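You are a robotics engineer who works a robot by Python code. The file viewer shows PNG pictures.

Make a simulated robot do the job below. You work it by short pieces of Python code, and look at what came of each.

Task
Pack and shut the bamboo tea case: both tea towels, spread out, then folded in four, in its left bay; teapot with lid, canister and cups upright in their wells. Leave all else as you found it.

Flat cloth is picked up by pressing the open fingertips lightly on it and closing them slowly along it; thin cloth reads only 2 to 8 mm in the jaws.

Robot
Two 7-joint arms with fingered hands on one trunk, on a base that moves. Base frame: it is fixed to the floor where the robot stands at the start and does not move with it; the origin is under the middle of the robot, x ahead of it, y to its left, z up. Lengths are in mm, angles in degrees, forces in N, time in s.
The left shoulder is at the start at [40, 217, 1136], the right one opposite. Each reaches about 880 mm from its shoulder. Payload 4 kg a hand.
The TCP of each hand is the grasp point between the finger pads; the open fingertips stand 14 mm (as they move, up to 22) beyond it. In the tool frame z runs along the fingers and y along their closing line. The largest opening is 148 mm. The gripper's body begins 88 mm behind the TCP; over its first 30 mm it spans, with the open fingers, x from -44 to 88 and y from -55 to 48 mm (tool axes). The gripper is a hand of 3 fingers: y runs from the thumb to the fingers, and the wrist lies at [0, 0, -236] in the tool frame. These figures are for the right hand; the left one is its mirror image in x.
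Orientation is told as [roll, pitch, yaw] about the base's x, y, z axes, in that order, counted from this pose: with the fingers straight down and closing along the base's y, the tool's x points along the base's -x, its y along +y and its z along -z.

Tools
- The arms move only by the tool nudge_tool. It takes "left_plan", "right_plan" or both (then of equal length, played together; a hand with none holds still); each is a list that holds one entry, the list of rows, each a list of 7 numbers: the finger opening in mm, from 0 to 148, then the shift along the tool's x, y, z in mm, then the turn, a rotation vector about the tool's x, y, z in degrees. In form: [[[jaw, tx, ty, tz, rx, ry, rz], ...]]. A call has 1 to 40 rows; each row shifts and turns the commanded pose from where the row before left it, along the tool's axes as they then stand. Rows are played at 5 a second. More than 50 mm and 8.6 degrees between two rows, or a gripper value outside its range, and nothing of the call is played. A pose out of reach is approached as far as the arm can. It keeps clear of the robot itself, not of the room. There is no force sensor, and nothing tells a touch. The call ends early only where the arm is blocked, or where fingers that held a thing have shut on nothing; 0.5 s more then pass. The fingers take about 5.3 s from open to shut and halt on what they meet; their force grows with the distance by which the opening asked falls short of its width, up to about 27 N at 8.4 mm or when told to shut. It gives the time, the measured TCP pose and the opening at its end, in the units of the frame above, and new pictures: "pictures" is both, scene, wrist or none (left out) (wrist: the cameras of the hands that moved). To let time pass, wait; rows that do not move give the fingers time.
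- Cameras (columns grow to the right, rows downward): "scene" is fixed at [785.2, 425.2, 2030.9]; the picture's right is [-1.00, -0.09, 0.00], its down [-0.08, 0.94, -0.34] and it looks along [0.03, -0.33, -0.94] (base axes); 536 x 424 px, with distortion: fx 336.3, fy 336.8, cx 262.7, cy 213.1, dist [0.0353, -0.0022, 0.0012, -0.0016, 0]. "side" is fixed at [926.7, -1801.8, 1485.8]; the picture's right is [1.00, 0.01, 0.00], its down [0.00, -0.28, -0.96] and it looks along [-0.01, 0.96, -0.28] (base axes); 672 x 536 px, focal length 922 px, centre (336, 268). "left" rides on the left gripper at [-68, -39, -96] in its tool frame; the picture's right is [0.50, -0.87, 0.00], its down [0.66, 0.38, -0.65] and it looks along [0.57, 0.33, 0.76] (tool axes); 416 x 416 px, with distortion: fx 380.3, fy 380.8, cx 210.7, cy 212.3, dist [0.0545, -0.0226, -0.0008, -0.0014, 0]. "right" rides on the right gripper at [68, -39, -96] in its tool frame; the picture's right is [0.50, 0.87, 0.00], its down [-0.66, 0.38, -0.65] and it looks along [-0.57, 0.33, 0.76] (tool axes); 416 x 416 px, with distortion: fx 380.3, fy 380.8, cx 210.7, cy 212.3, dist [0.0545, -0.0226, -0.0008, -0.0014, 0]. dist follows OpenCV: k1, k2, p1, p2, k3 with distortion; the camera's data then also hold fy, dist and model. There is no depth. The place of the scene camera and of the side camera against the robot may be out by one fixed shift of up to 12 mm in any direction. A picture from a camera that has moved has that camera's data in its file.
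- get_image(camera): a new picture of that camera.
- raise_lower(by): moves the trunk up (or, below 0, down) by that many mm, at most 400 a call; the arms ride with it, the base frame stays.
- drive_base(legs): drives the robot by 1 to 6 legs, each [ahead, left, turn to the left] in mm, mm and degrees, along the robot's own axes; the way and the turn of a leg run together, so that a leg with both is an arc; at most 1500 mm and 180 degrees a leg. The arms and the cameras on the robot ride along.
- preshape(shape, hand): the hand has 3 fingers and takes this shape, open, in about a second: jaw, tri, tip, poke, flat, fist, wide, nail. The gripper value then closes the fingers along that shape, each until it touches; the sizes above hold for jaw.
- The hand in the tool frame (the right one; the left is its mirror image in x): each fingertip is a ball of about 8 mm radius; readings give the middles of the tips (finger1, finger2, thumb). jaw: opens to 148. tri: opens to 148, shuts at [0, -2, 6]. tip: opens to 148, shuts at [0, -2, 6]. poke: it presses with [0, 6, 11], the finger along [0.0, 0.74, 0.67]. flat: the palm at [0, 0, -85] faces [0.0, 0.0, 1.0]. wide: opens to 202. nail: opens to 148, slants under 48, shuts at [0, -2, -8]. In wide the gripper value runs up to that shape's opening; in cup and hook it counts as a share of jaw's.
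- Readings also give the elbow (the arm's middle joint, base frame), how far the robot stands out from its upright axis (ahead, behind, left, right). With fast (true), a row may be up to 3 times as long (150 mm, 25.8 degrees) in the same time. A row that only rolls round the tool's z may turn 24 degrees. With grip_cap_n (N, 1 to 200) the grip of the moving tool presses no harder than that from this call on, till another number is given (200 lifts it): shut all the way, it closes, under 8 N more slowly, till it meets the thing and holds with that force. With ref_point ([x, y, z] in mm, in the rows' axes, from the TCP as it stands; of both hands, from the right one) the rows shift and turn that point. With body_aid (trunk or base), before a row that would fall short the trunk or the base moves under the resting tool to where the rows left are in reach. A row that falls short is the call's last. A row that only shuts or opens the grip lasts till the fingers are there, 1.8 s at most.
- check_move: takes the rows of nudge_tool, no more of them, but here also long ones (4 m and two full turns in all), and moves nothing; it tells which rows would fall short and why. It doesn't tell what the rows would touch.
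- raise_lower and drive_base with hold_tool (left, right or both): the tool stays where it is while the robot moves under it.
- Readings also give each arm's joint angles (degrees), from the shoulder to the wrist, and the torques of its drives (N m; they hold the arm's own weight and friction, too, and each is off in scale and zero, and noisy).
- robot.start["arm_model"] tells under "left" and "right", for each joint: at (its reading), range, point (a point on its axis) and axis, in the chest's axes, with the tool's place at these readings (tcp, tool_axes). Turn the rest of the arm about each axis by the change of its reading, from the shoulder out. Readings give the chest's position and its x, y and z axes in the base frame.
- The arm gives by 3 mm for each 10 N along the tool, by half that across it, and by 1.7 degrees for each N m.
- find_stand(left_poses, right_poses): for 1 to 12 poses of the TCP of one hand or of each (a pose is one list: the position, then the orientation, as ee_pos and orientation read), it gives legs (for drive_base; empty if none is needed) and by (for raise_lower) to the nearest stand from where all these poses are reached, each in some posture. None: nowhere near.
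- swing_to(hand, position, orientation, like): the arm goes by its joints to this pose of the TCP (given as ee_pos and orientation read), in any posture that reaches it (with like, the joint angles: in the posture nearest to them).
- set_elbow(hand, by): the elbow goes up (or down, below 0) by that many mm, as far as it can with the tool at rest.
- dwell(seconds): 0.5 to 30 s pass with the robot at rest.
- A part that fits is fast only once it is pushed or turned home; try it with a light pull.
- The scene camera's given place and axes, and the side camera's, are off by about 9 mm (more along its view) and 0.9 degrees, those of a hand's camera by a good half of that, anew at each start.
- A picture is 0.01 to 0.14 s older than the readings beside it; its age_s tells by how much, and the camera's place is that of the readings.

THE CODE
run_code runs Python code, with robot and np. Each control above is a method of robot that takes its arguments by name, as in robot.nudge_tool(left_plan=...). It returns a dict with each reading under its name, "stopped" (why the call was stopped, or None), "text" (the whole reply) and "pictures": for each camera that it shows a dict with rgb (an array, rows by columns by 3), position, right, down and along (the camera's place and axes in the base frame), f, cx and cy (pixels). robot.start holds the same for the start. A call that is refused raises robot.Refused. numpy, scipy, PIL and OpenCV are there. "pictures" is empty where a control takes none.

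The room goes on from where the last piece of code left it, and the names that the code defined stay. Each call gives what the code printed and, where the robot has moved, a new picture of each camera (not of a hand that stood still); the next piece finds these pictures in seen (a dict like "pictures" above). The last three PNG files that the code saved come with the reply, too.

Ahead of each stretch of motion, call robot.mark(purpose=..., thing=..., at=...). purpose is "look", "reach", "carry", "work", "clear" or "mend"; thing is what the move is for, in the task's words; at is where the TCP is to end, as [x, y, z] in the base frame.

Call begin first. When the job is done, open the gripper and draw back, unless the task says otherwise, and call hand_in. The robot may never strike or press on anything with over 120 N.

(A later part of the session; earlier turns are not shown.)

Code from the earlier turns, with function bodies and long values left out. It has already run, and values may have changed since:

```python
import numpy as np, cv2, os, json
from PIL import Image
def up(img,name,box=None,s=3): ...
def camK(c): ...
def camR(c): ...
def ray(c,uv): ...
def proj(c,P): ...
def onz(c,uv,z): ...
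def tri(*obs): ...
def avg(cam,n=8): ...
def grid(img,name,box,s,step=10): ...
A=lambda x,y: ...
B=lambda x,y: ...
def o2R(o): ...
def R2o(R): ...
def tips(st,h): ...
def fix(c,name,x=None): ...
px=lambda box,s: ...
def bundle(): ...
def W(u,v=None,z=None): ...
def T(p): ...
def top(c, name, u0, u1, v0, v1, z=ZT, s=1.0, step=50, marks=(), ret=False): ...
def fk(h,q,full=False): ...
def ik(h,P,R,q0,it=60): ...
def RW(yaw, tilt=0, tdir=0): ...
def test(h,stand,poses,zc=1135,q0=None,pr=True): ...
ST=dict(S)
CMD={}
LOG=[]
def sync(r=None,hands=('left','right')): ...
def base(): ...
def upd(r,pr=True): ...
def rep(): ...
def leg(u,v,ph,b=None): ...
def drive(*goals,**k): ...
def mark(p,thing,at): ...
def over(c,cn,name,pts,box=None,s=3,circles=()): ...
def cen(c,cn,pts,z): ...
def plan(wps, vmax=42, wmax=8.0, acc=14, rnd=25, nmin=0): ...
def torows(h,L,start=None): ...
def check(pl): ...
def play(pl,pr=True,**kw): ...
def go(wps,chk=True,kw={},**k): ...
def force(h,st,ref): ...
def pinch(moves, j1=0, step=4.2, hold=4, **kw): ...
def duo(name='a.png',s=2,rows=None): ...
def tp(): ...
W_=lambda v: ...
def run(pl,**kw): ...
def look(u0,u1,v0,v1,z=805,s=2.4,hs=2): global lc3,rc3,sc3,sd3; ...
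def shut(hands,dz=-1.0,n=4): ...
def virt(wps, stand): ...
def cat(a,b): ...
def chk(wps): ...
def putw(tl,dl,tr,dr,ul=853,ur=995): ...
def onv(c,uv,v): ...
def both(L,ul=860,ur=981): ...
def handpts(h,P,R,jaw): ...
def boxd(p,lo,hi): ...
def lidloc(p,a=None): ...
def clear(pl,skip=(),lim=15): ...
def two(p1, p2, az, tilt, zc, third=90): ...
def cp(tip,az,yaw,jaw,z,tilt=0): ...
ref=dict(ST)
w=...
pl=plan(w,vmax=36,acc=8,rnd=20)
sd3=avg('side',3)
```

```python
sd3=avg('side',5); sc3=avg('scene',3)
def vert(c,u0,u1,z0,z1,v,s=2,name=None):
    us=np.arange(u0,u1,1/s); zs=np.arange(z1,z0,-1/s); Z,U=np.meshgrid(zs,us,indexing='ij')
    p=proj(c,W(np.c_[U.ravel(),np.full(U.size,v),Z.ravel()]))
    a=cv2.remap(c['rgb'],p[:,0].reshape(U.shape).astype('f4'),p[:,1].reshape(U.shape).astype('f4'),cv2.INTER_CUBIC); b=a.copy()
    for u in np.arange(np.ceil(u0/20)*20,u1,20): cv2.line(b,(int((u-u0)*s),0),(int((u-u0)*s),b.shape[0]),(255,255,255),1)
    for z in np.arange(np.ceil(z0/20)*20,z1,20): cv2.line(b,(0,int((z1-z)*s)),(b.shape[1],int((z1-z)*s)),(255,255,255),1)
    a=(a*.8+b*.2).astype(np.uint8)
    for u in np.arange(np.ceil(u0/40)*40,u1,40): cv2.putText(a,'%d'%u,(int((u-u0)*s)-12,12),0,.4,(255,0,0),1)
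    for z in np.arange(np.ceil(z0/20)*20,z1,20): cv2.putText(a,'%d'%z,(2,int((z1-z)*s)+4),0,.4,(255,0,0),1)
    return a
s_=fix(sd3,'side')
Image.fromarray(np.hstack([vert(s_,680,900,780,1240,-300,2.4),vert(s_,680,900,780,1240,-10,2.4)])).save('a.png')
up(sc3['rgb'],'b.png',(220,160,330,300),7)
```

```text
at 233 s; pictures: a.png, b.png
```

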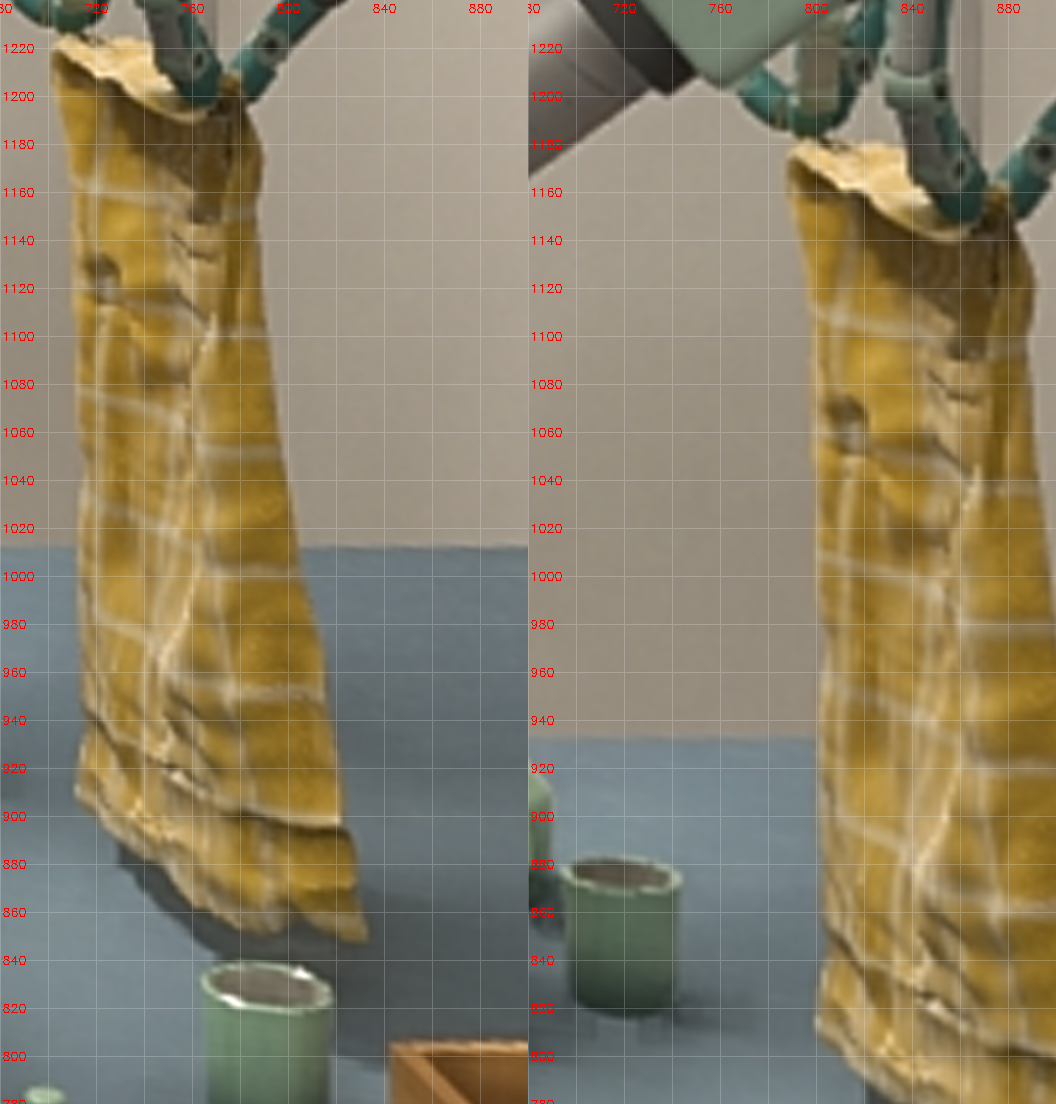

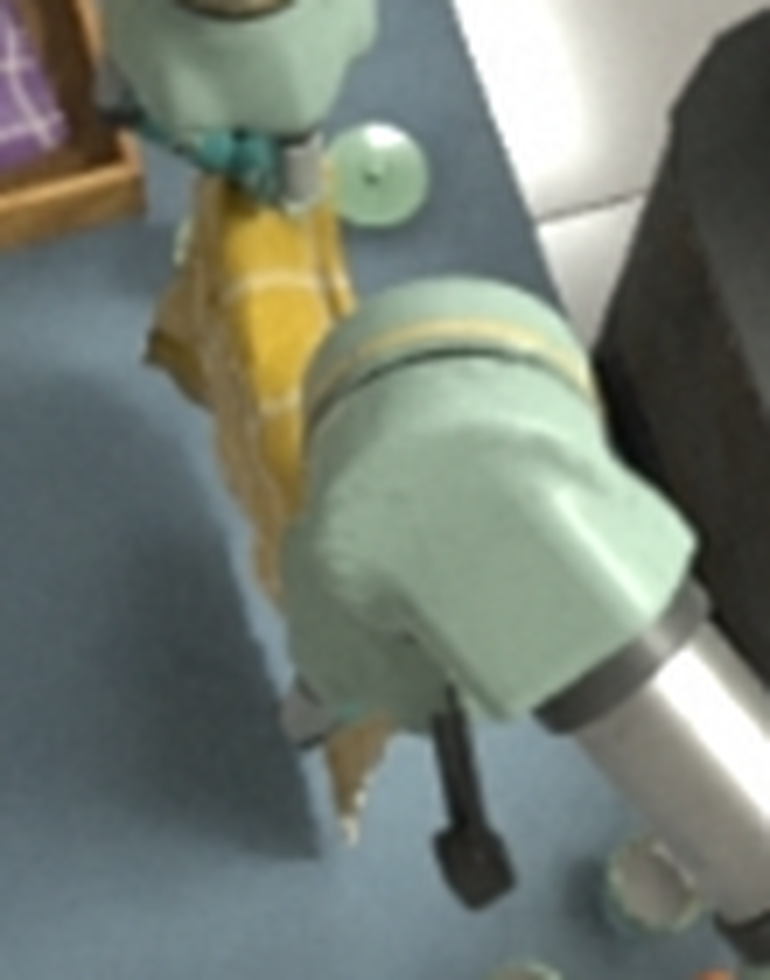

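```python
c_=fix(sc3,'scene')
def sidepx(u,z,v): return proj(s_,W(np.array([[u,v,z]])))[0]
for sp,cp_ in ((sidepx(833,848,-300),(220+145/7-.5,160+355/7-.5)),(sidepx(800,814,-10),(220+348/7-.5,160+842/7-.5))):
    r_=tri([(s_,*sp),(c_,*cp_)]) if False else None
    print(sp,cp_)
```

```text
[331.56901824 308.14556798] (240.21428571428572, 210.21428571428572)
[275.77926478 285.54865864] (269.2142857142857, 279.7857142857143)
at 233 s; pictures: none, as the robot has not moved
```

```python
for sp,cp_ in ((sidepx(833,848,-300),(220+145/7-.5,160+355/7-.5)),(sidepx(800,814,-10),(220+348/7-.5,160+842/7-.5))):
    p,e=tri((s_,sp),(c_,cp_)); print(T(p).round(1),e)
```

```text
[ 825.6 -317.   854.3] [array([-0.5,  0. ]), array([-0.3, -0. ])]
[791.9 -43.8 825. ] [array([0.9, 0. ]), array([0.6, 0. ])]
at 233 s; pictures: none, as the robot has not moved
```

```python
print(len(LOG))
for r_ in LOG:
    try:
        print(round(r_['time'],1) if 'time' in r_ else '', *[ (T(np.array(r_[h+'_ee_pos'])).round().astype(int).tolist(), r_[h+'_gripper width'] if h+'_gripper width' in r_ else '') for h in('left','right')])
    except Exception as e:
        print(type(r_),list(r_)[:30] if hasattr(r_,'keys') else r_); break
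```

```text
68
 ([811, 115, 1012], '') ([805, -697, 1048], '')
 ([850, -34, 846], '') ([846, -325, 847], '')
 ([850, -34, 816], '') ([847, -326, 816], '')
 ([850, -46, 818], '') ([847, -314, 818], '')
 ([849, -45, 861], '') ([847, -315, 861], '')
 ([859, -36, 816], '') ([848, -330, 817], '')
 ([860, -42, 816], '') ([848, -325, 817], '')
 ([859, -66, 817], '') ([848, -325, 817], '')
 ([859, -86, 814], '') ([849, -306, 815], '')
 ([859, -86, 853], '') ([848, -306, 854], '')
 ([850, -100, 816], '') ([850, -272, 816], '')
 ([850, -100, 816], '') ([850, -272, 815], '')
 ([850, -100, 815], '') ([850, -272, 816], '')
 ([850, -99, 813], '') ([851, -272, 814], '')
 ([850, -100, 813], '') ([850, -272, 814], '')
 ([850, -100, 861], '') ([850, -271, 860], '')
 ([860, -100, 1021], '') ([860, -271, 1020], '')
 ([690, -100, 833], '') ([686, -272, 831], '')
 ([872, -126, 861], '') ([806, -297, 872], '')
 ([868, -128, 816], '') ([815, -304, 816], '')
 ([869, -128, 813], '') ([815, -303, 814], '')
 ([869, -129, 813], '') ([815, -303, 814], '')
 ([851, -120, 881], '') ([812, -304, 880], '')
 ([869, -52, 1206], '') ([870, -298, 1206], '')
 ([655, -53, 992], '') ([654, -298, 992], '')
 ([846, -37, 823], '') ([850, -282, 823], '')
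 ([713, -272, 851], '') ([849, -281, 849], '')
 ([706, -278, 816], '') ([843, -276, 817], '')
 ([709, -278, 815], '') ([841, -276, 815], '')
 ([714, -278, 815], '') ([835, -276, 815], '')
 ([713, -277, 814], '') ([836, -276, 814], '')
 ([714, -255, 891], '') ([834, -255, 889], '')
 ([832, -350, 1171], '') ([951, -352, 1169], '')
 ([863, -598, 1171], '') ([983, -600, 1169], '')
 ([860, -467, 922], '') ([981, -470, 921], '')
 ([867, -573, 833], '') ([988, -576, 832], '')
 ([850, -113, 965], '') ([830, -442, 965], '')
 ([853, 331, 965], '') ([832, 2, 965], '')
 ([893, 177, 872], '') ([797, 84, 885], '')
 ([892, 176, 816], '') ([798, 84, 817], '')
 ([893, 176, 812], '') ([800, 84, 814], '')
 ([893, 176, 813], '') ([799, 84, 814], '')
 ([895, 179, 872], '') ([805, 81, 872], '')
 ([1023, 206, 965], '') ([795, 62, 904], '')
 ([1023, 203, 965], '') ([795, 165, 905], '')
 ([1023, 203, 964], '') ([921, 96, 850], '')
 ([1022, 203, 965], '') ([928, 96, 818], '')
 ([1022, 203, 965], '') ([930, 96, 816], '')
 ([1022, 203, 965], '') ([930, 96, 816], '')
 ([985, 196, 1009], '') ([945, 10, 975], '')
 ([899, 161, 1235], '') ([899, -70, 1235], '')
 ([895, -77, 1235], '') ([896, -307, 1235], '')
 ([672, -56, 1215], '') ([672, -288, 1215], '')
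 ([1056, -52, 823], '') ([1055, -294, 823], '')
 ([1073, -47, 824], '') ([1109, -305, 826], '')
 ([1112, -83, 848], '') ([1120, -254, 848], '')
 ([1111, -79, 830], '') ([1131, -242, 831], '')
 ([1138, -72, 833], '') ([1157, -248, 835], '')
 ([899, -77, 838], '') ([913, -278, 838], '')
 ([898, -76, 821], '') ([912, -274, 821], '')
 ([895, -62, 821], '') ([908, -279, 822], '')
 ([738, -73, 836], '') ([779, -296, 836], '')
 ([738, -73, 836], '') ([780, -296, 836], '')
 ([742, -73, 815], '') ([779, -295, 816], '')
 ([734, -66, 816], '') ([765, -296, 816], '')
 ([733, -71, 813], '') ([764, -285, 814], '')
 ([733, -73, 814], '') ([764, -284, 814], '')
 ([783, -49, 1206], '') ([782, -261, 1206], '')
at 233 s; pictures: none, as the robot has not moved
```

```python
path=[(785,1182),(828,1155),(1012,972)]
w={'left':[((u,v,z),) for (u,z),v in zip(path,(-42,-37,-35))],'right':[((u,v,z-3),) for (u,z),v in zip(path,(-255,-251,-250))]}
pl=plan(w,vmax=26,acc=7,rnd=10); print(len(pl['left']))
mark('work','yellow tea towel, first fold',(825,-250,826))
run(pl)
look(660,1120,-400,60,z=804,s=2.0)
up(sd3['rgb'],'c.png',(220,170,500,360),5)
```

```text
16
t 237.2 stopped None base [ 3.484e+02 -1.899e+02  2.000e-01] chest z 1135.2
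left [1011.4  -34.9  972. ] [ 1.000e-01 -1.000e-01  1.117e+02] w 12.9 err [-0.6  0.1  0. ] q [100.6, 10.5, -102.6, 38.3, -111.7, 111.6, 12.1]
right [1014.  -248.2  969.8] [-0.1  0.2 74. ] w 10.5 err [2.  1.8 0.8] q [98.8, -8.3, -107.9, 14.5, -107.4, 114.4, 0.6]
at 237 s; pictures: scene, right, left, side, a.png, b.png, c.png
```

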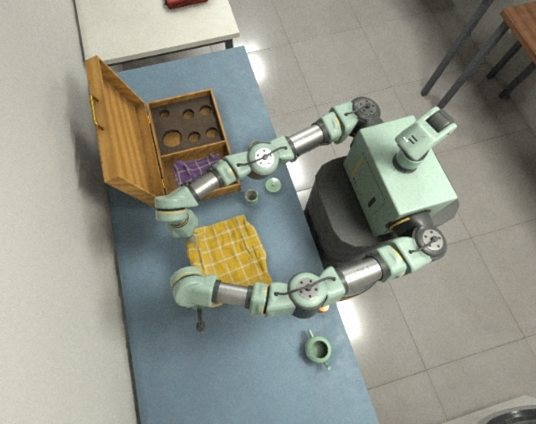

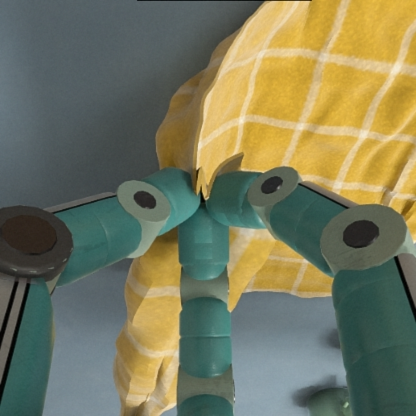

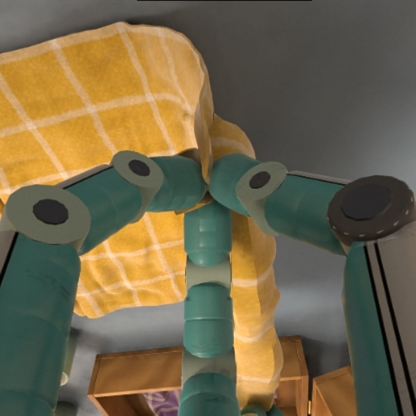

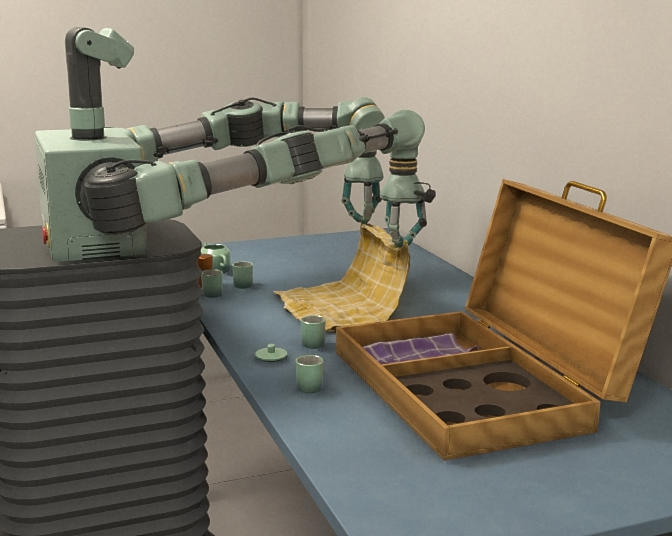

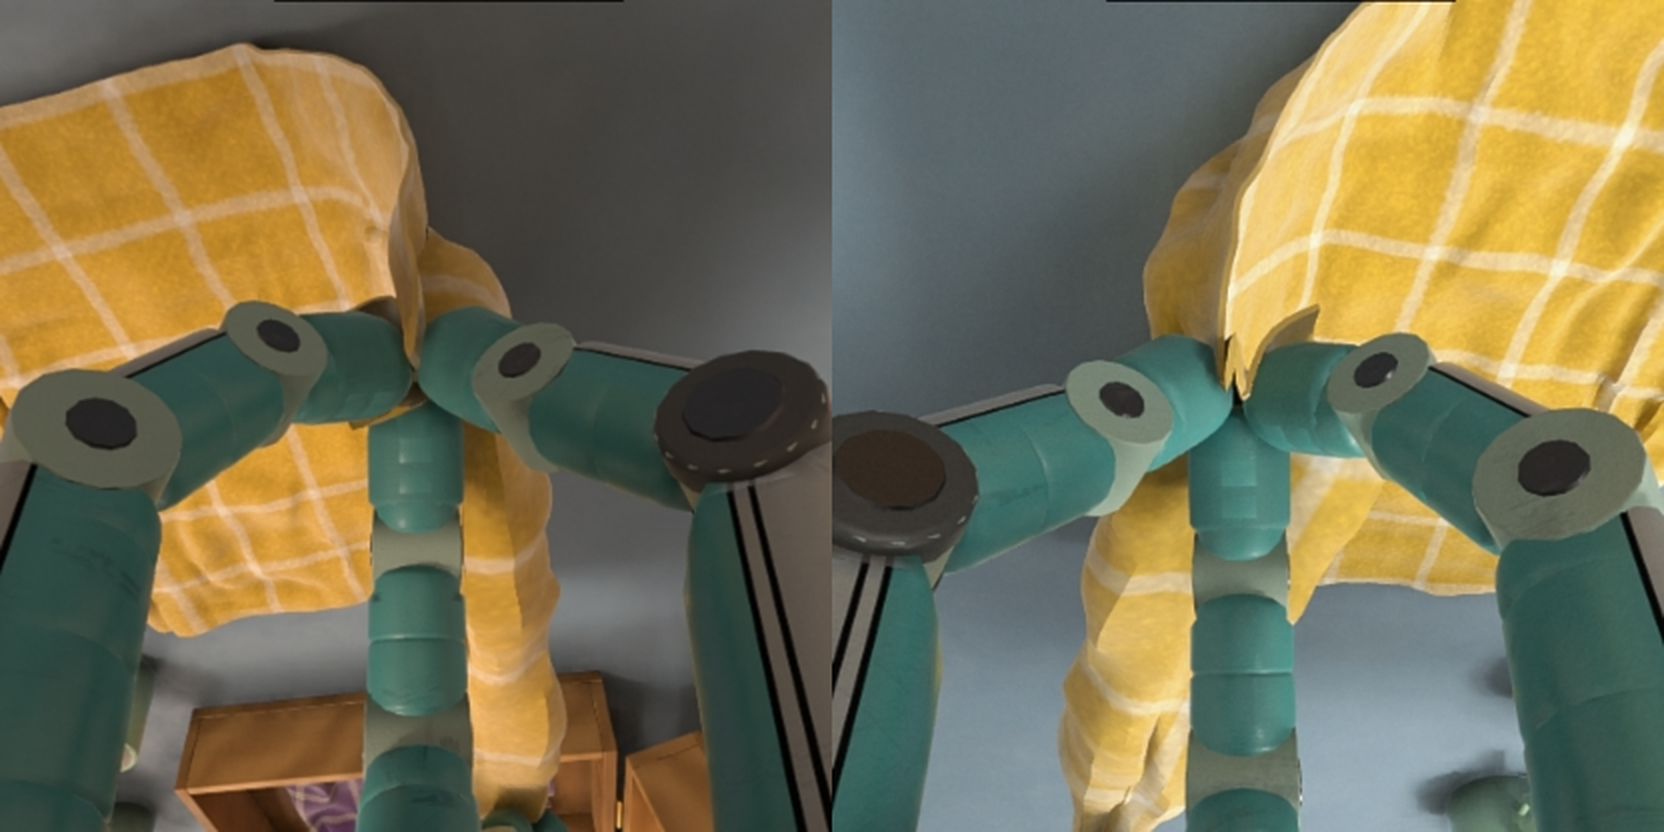

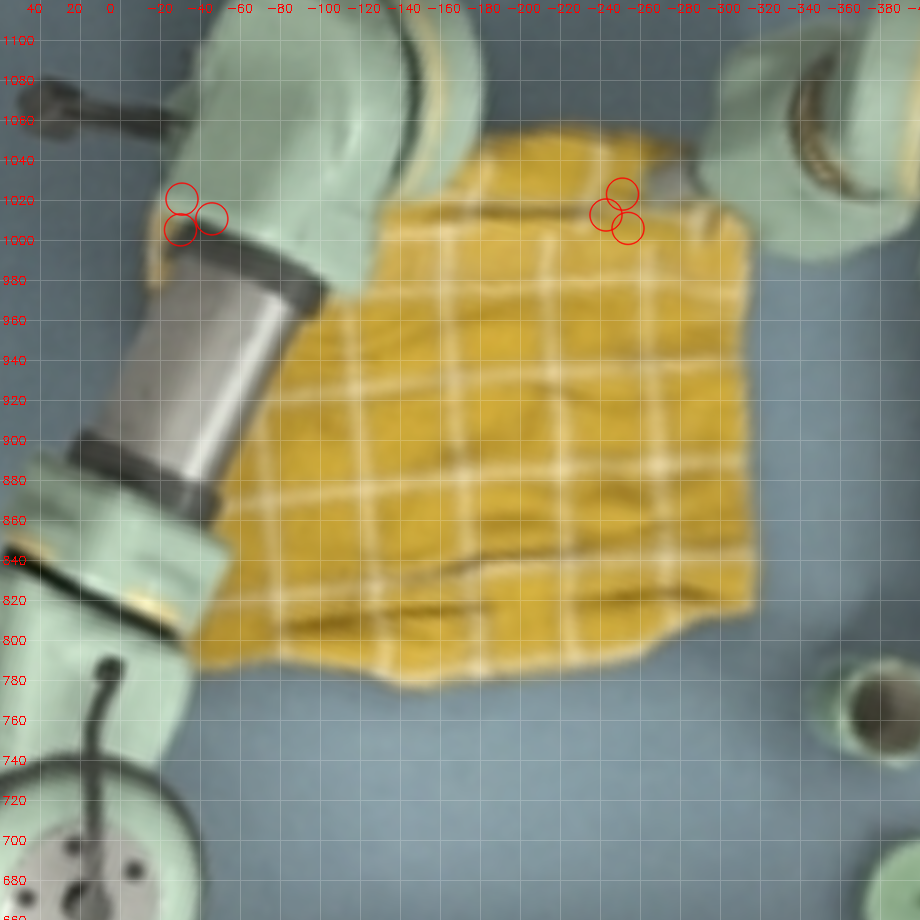

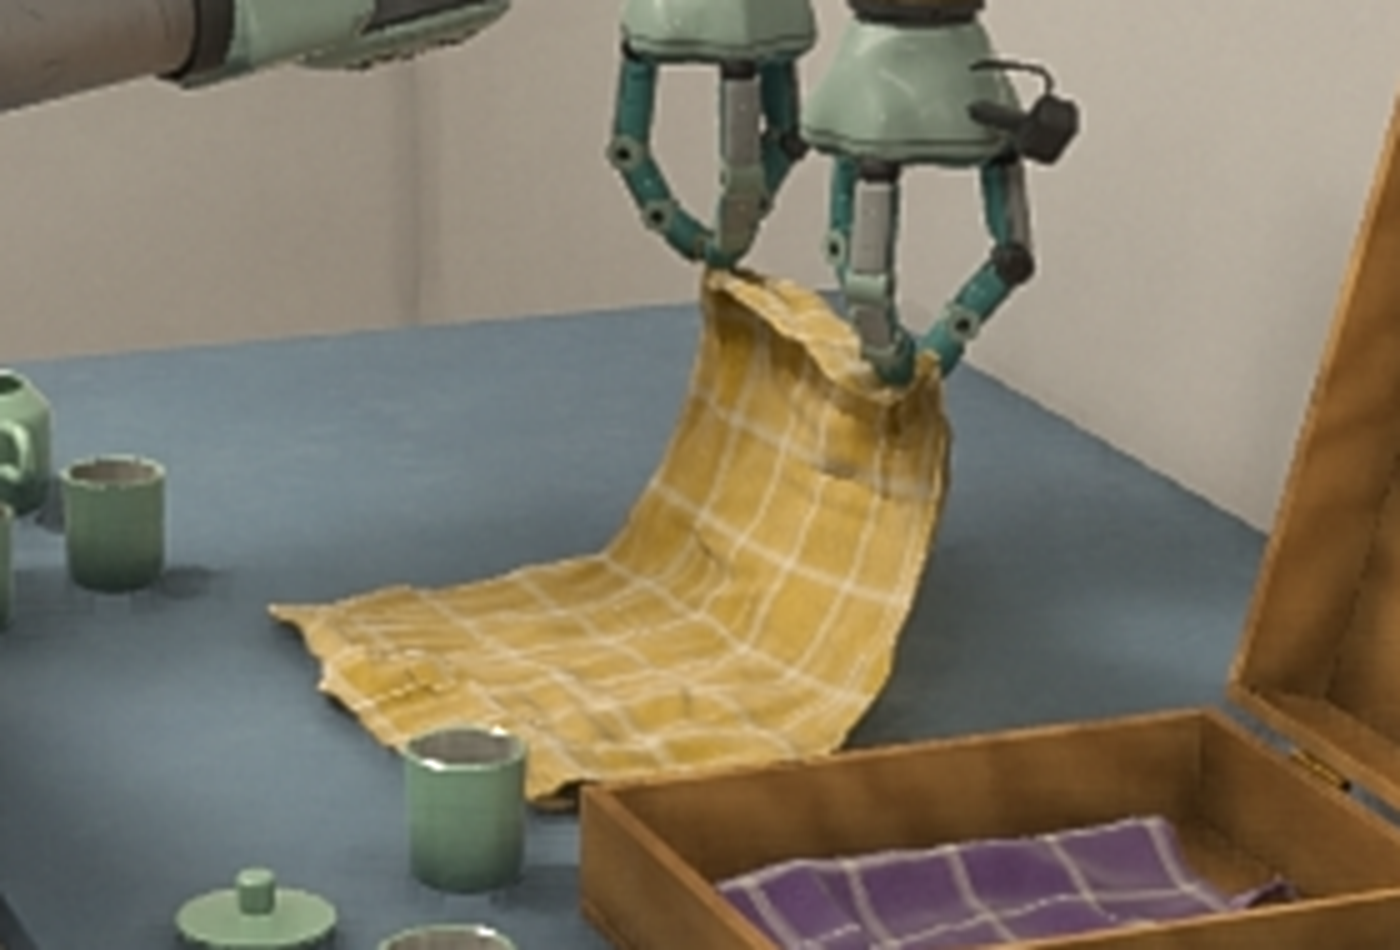

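```python
sd3=avg('side',8); sc3=avg('scene',8); lc3=avg('left',4)
up(sd3['rgb'],'a.png',(290,300,370,345),16)
up(lc3['rgb'],'b.png',(55,250,175,335),10)
top(fix(sc3,'scene'),'c.png',760,900,-350,-150,z=804,s=6,step=20)
```

```text
at 237 s; pictures: a.png, b.png, c.png
```

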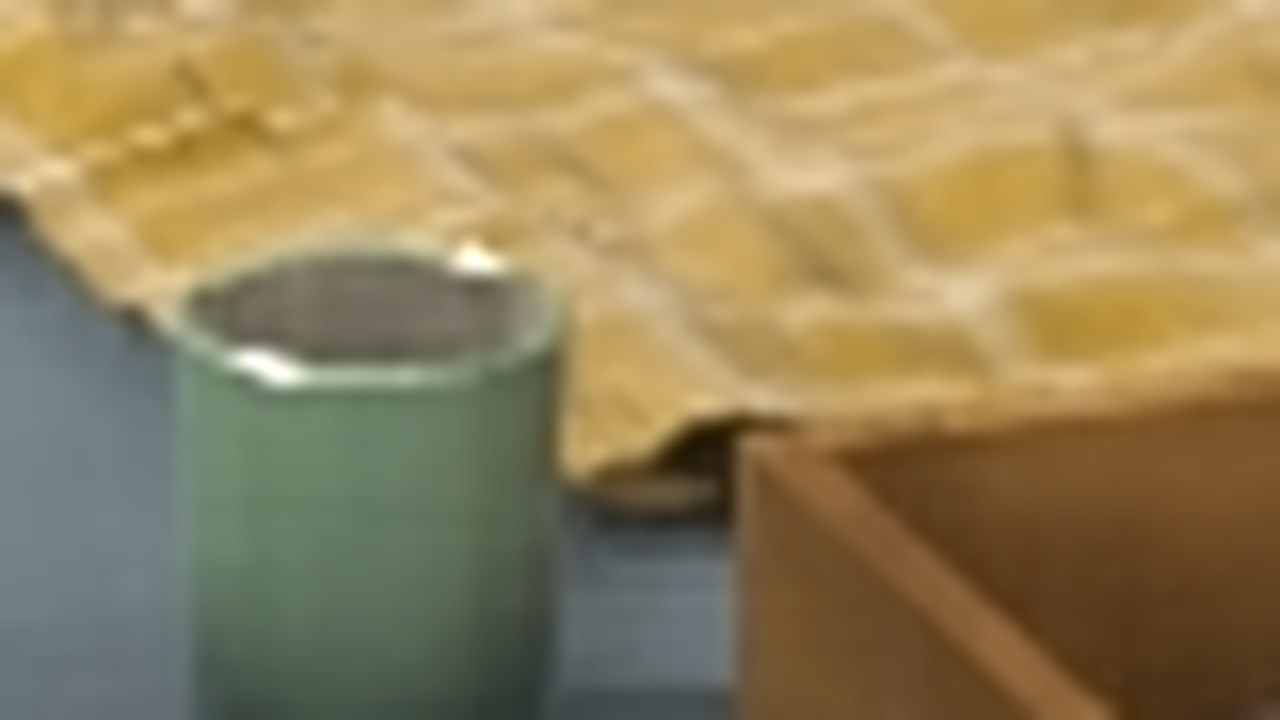

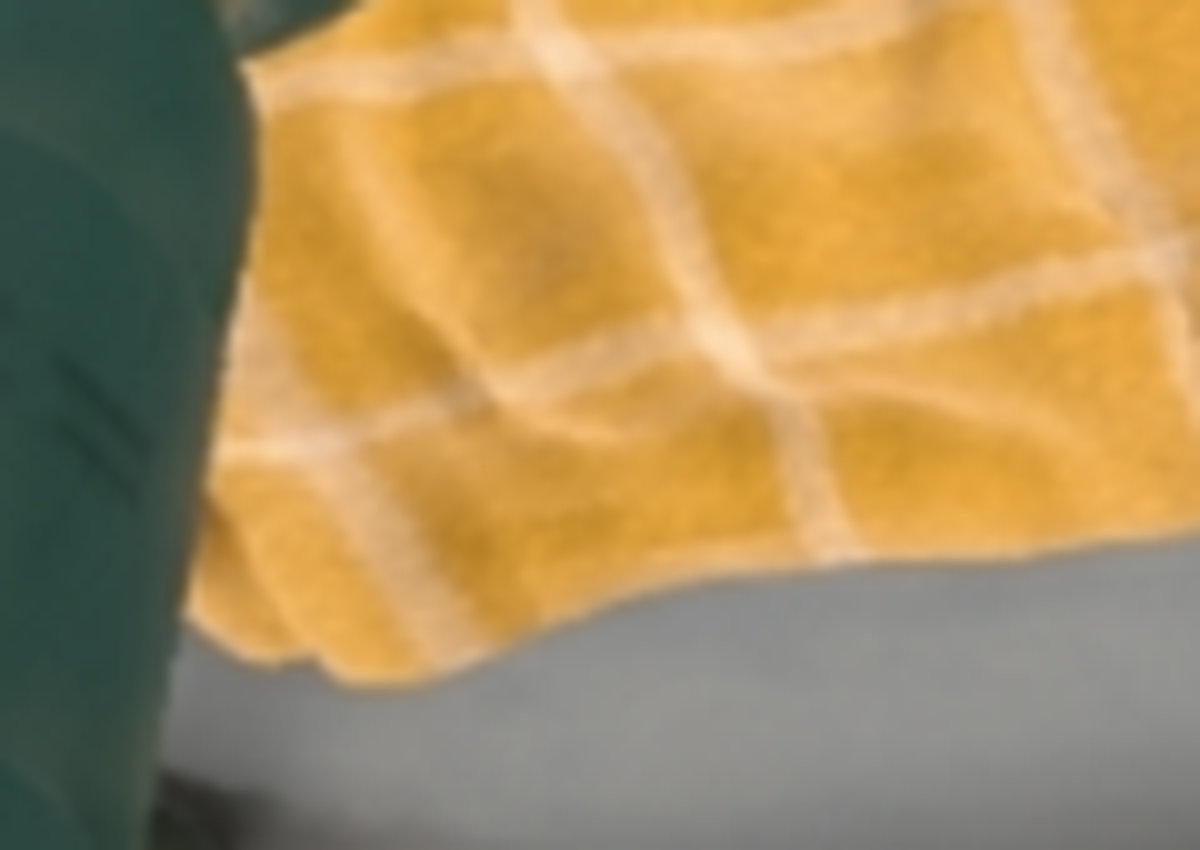

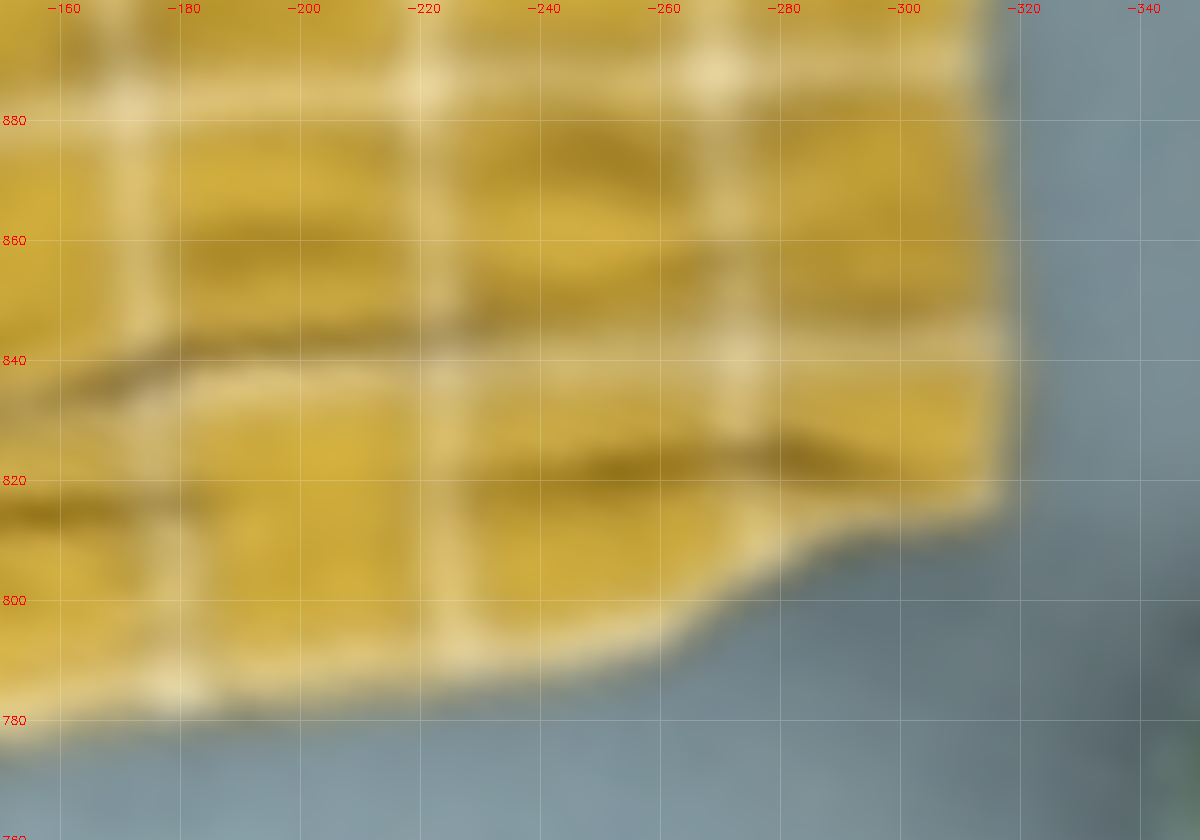

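```python
w={'left':[((1062,-33,968),RW(112,13,0))],'right':[((1070,-246,966),RW(74,17,5))]}
pl=plan(w,vmax=20,acc=7,rnd=0); print(len(pl['left']),clear(pl,lim=30))
mark('mend','yellow tea towel, tucked corner',w['right'][0][0])
run(pl)
look(720,1160,-400,60,z=804,s=2.0)
up(sd3['rgb'],'c.png',(260,270,420,350),9)
```

```text
5 {}
t 239.5 stopped None base [ 3.484e+02 -1.899e+02  2.000e-01] chest z 1135.6
left [1060.7  -33.3  968.3] [-12.2   4.8 111.2] w 12.9 err [-1.3 -0.3  0.3] q [98.8, 12.6, -98.4, 42.5, -115.3, 96.2, 22.2]
right [1067.5 -246.4  966.3] [-15.9  -6.1  74.8] w 10.1 err [-2.5 -0.4  0.3] q [98.7, 1.9, -100.7, 37.9, -112.0, 90.1, 25.9]
at 240 s; pictures: scene, right, left, side, a.png, b.png, c.png
```

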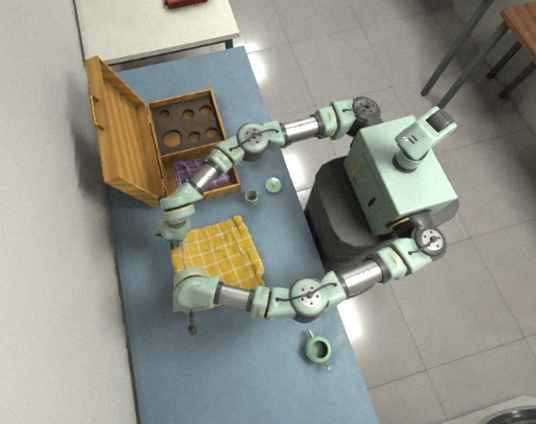

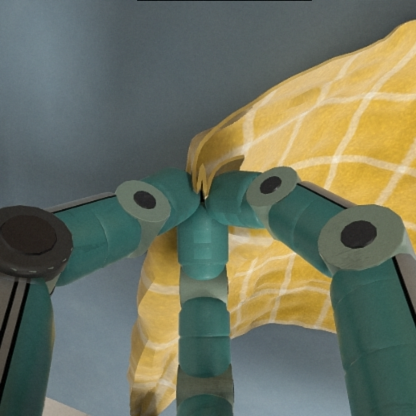

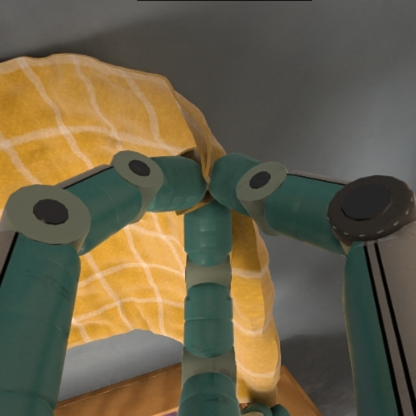

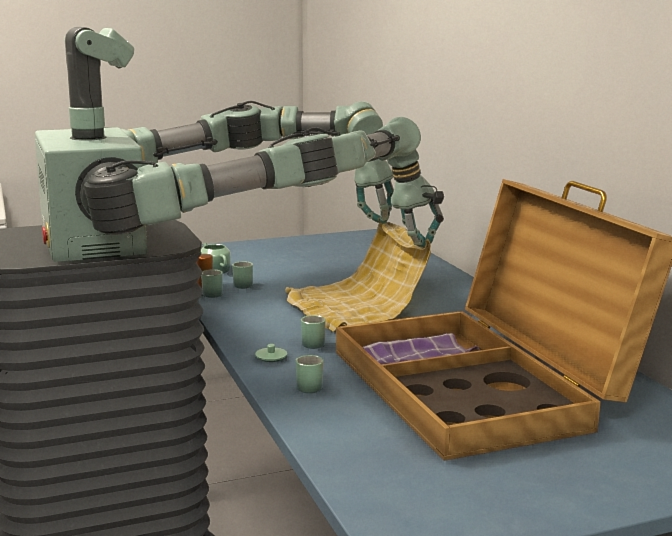

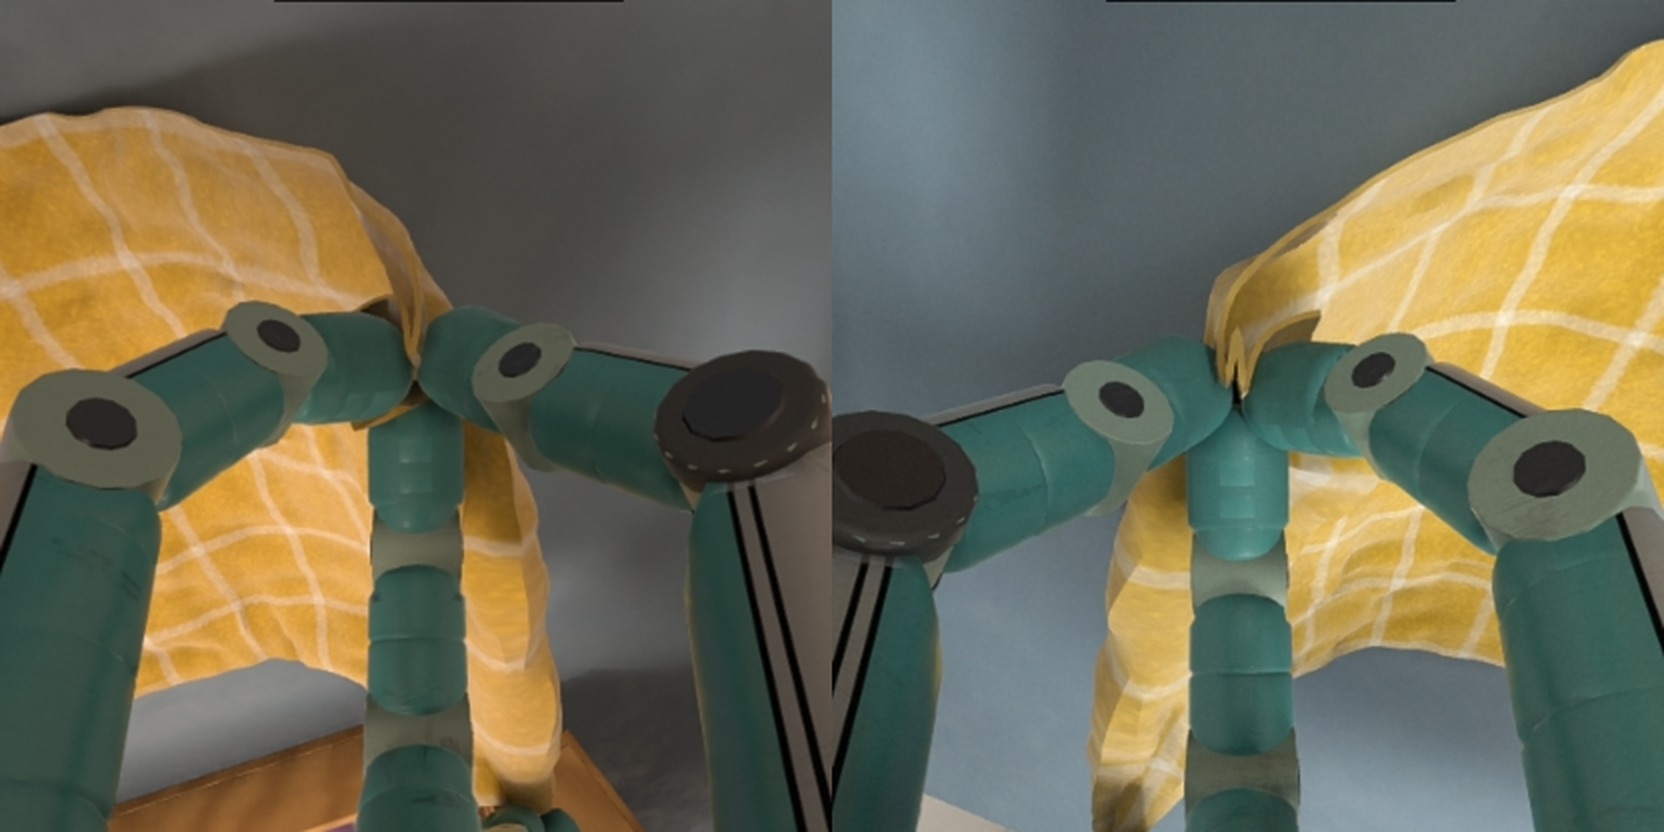

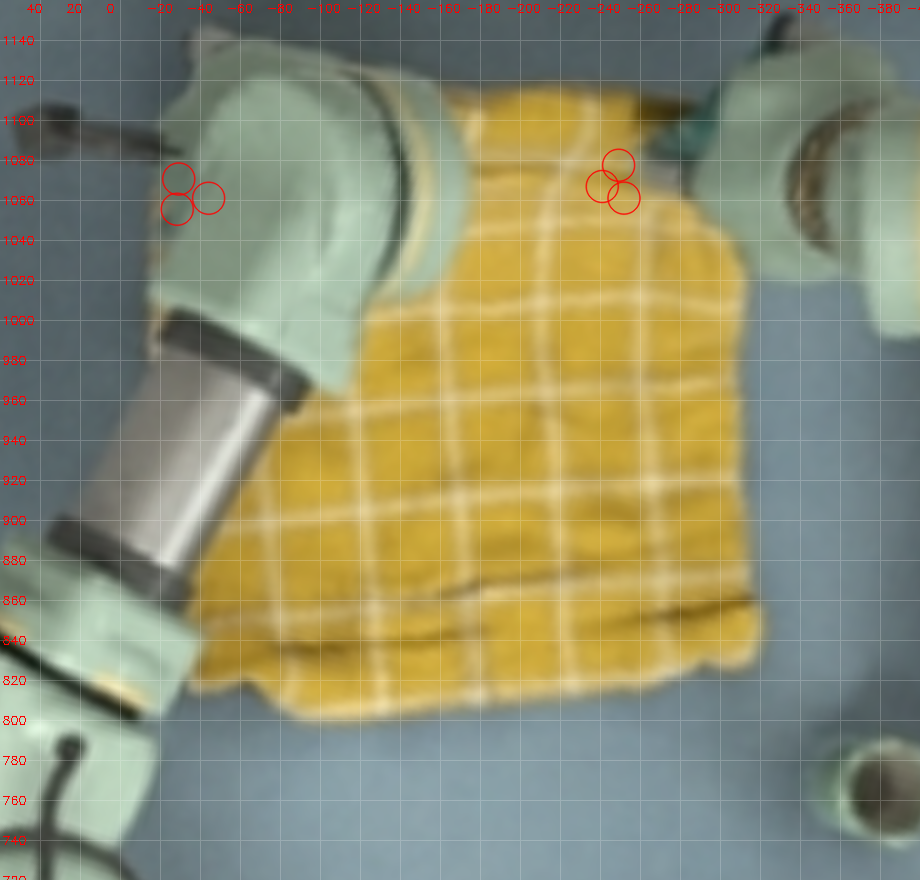

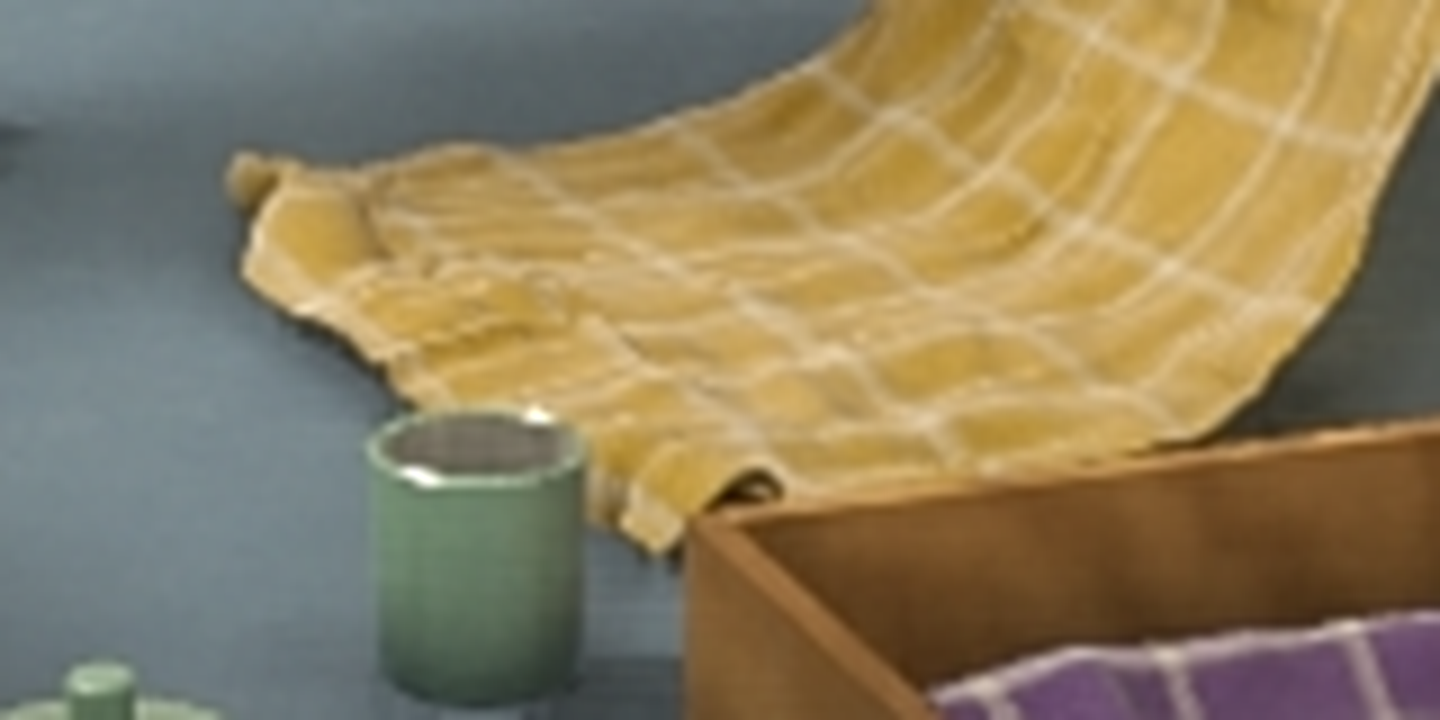

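```python
sd3=avg('side',8); sc3=avg('scene',8)
up(sd3['rgb'],'a.png',(272,275,332,315),20)
top(fix(sc3,'scene'),'b.png',780,900,-160,20,z=804,s=6,step=20)
```

```text
at 240 s; pictures: a.png, b.png
```

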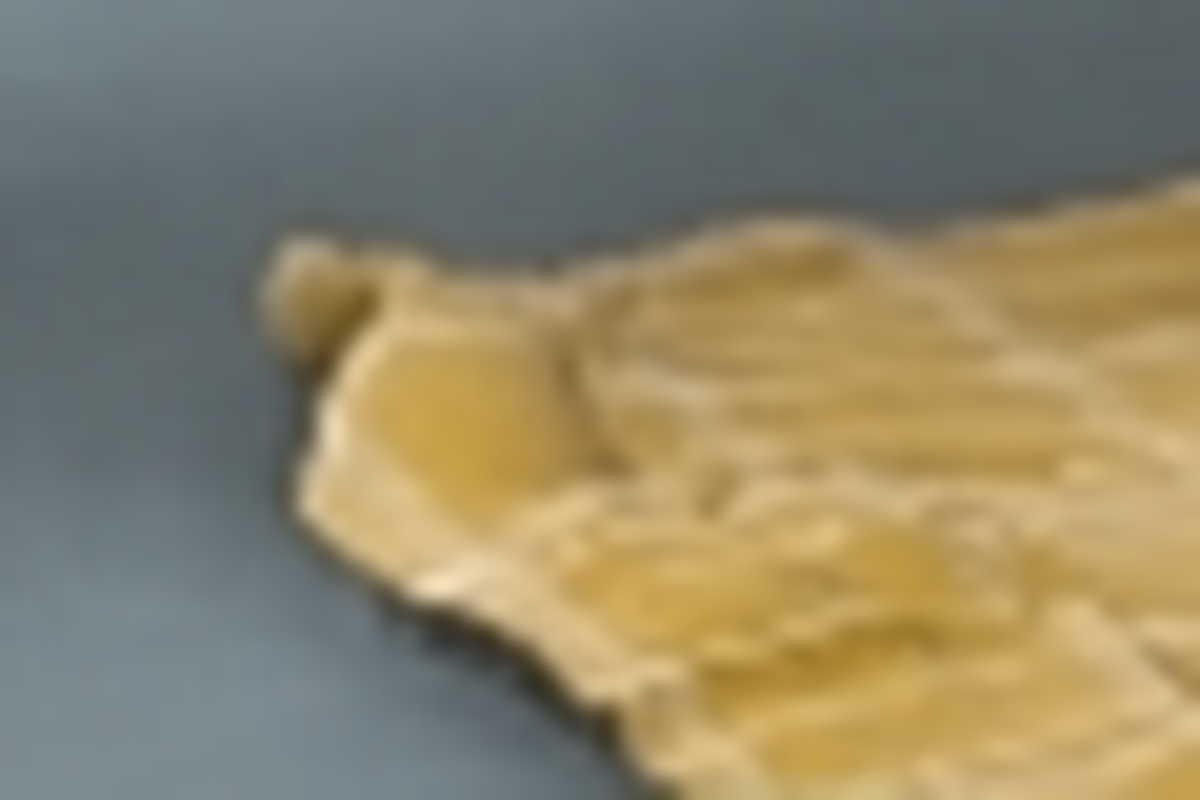

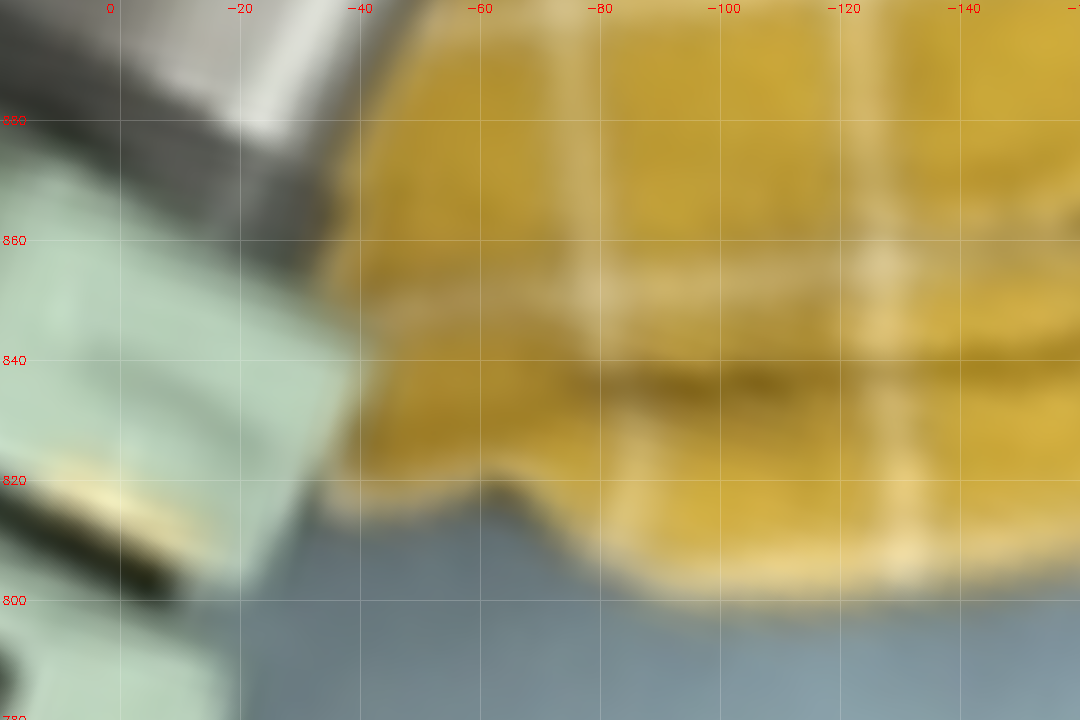

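```python
w={'left':[((1086,-33,968),RW(112,19,0))],'right':[((1078,-246,966),RW(74,19,5))]}
pl=plan(w,vmax=12,acc=6,rnd=0)
run(pl)
look(720,1160,-400,60,z=804,s=2.0)
up(sd3['rgb'],'c.png',(260,270,420,350),9)
```

```text
t 240.9 stopped None base [ 3.484e+02 -1.899e+02  2.000e-01] chest z 1135.6
left [1084.3  -34.   968. ] [-17.8   6.7 111. ] w 12.9 err [-1.7 -1.   0. ] q [97.8, 12.5, -97.2, 42.5, -117.3, 89.7, 26.2]
right [1075.4 -246.2  966.9] [-17.8  -6.9  75.1] w 9.8 err [-2.6 -0.2  0.9] q [98.4, 2.1, -100.3, 38.2, -112.6, 87.8, 27.3]
at 241 s; pictures: scene, right, left, side, a.png, b.png, c.png
```

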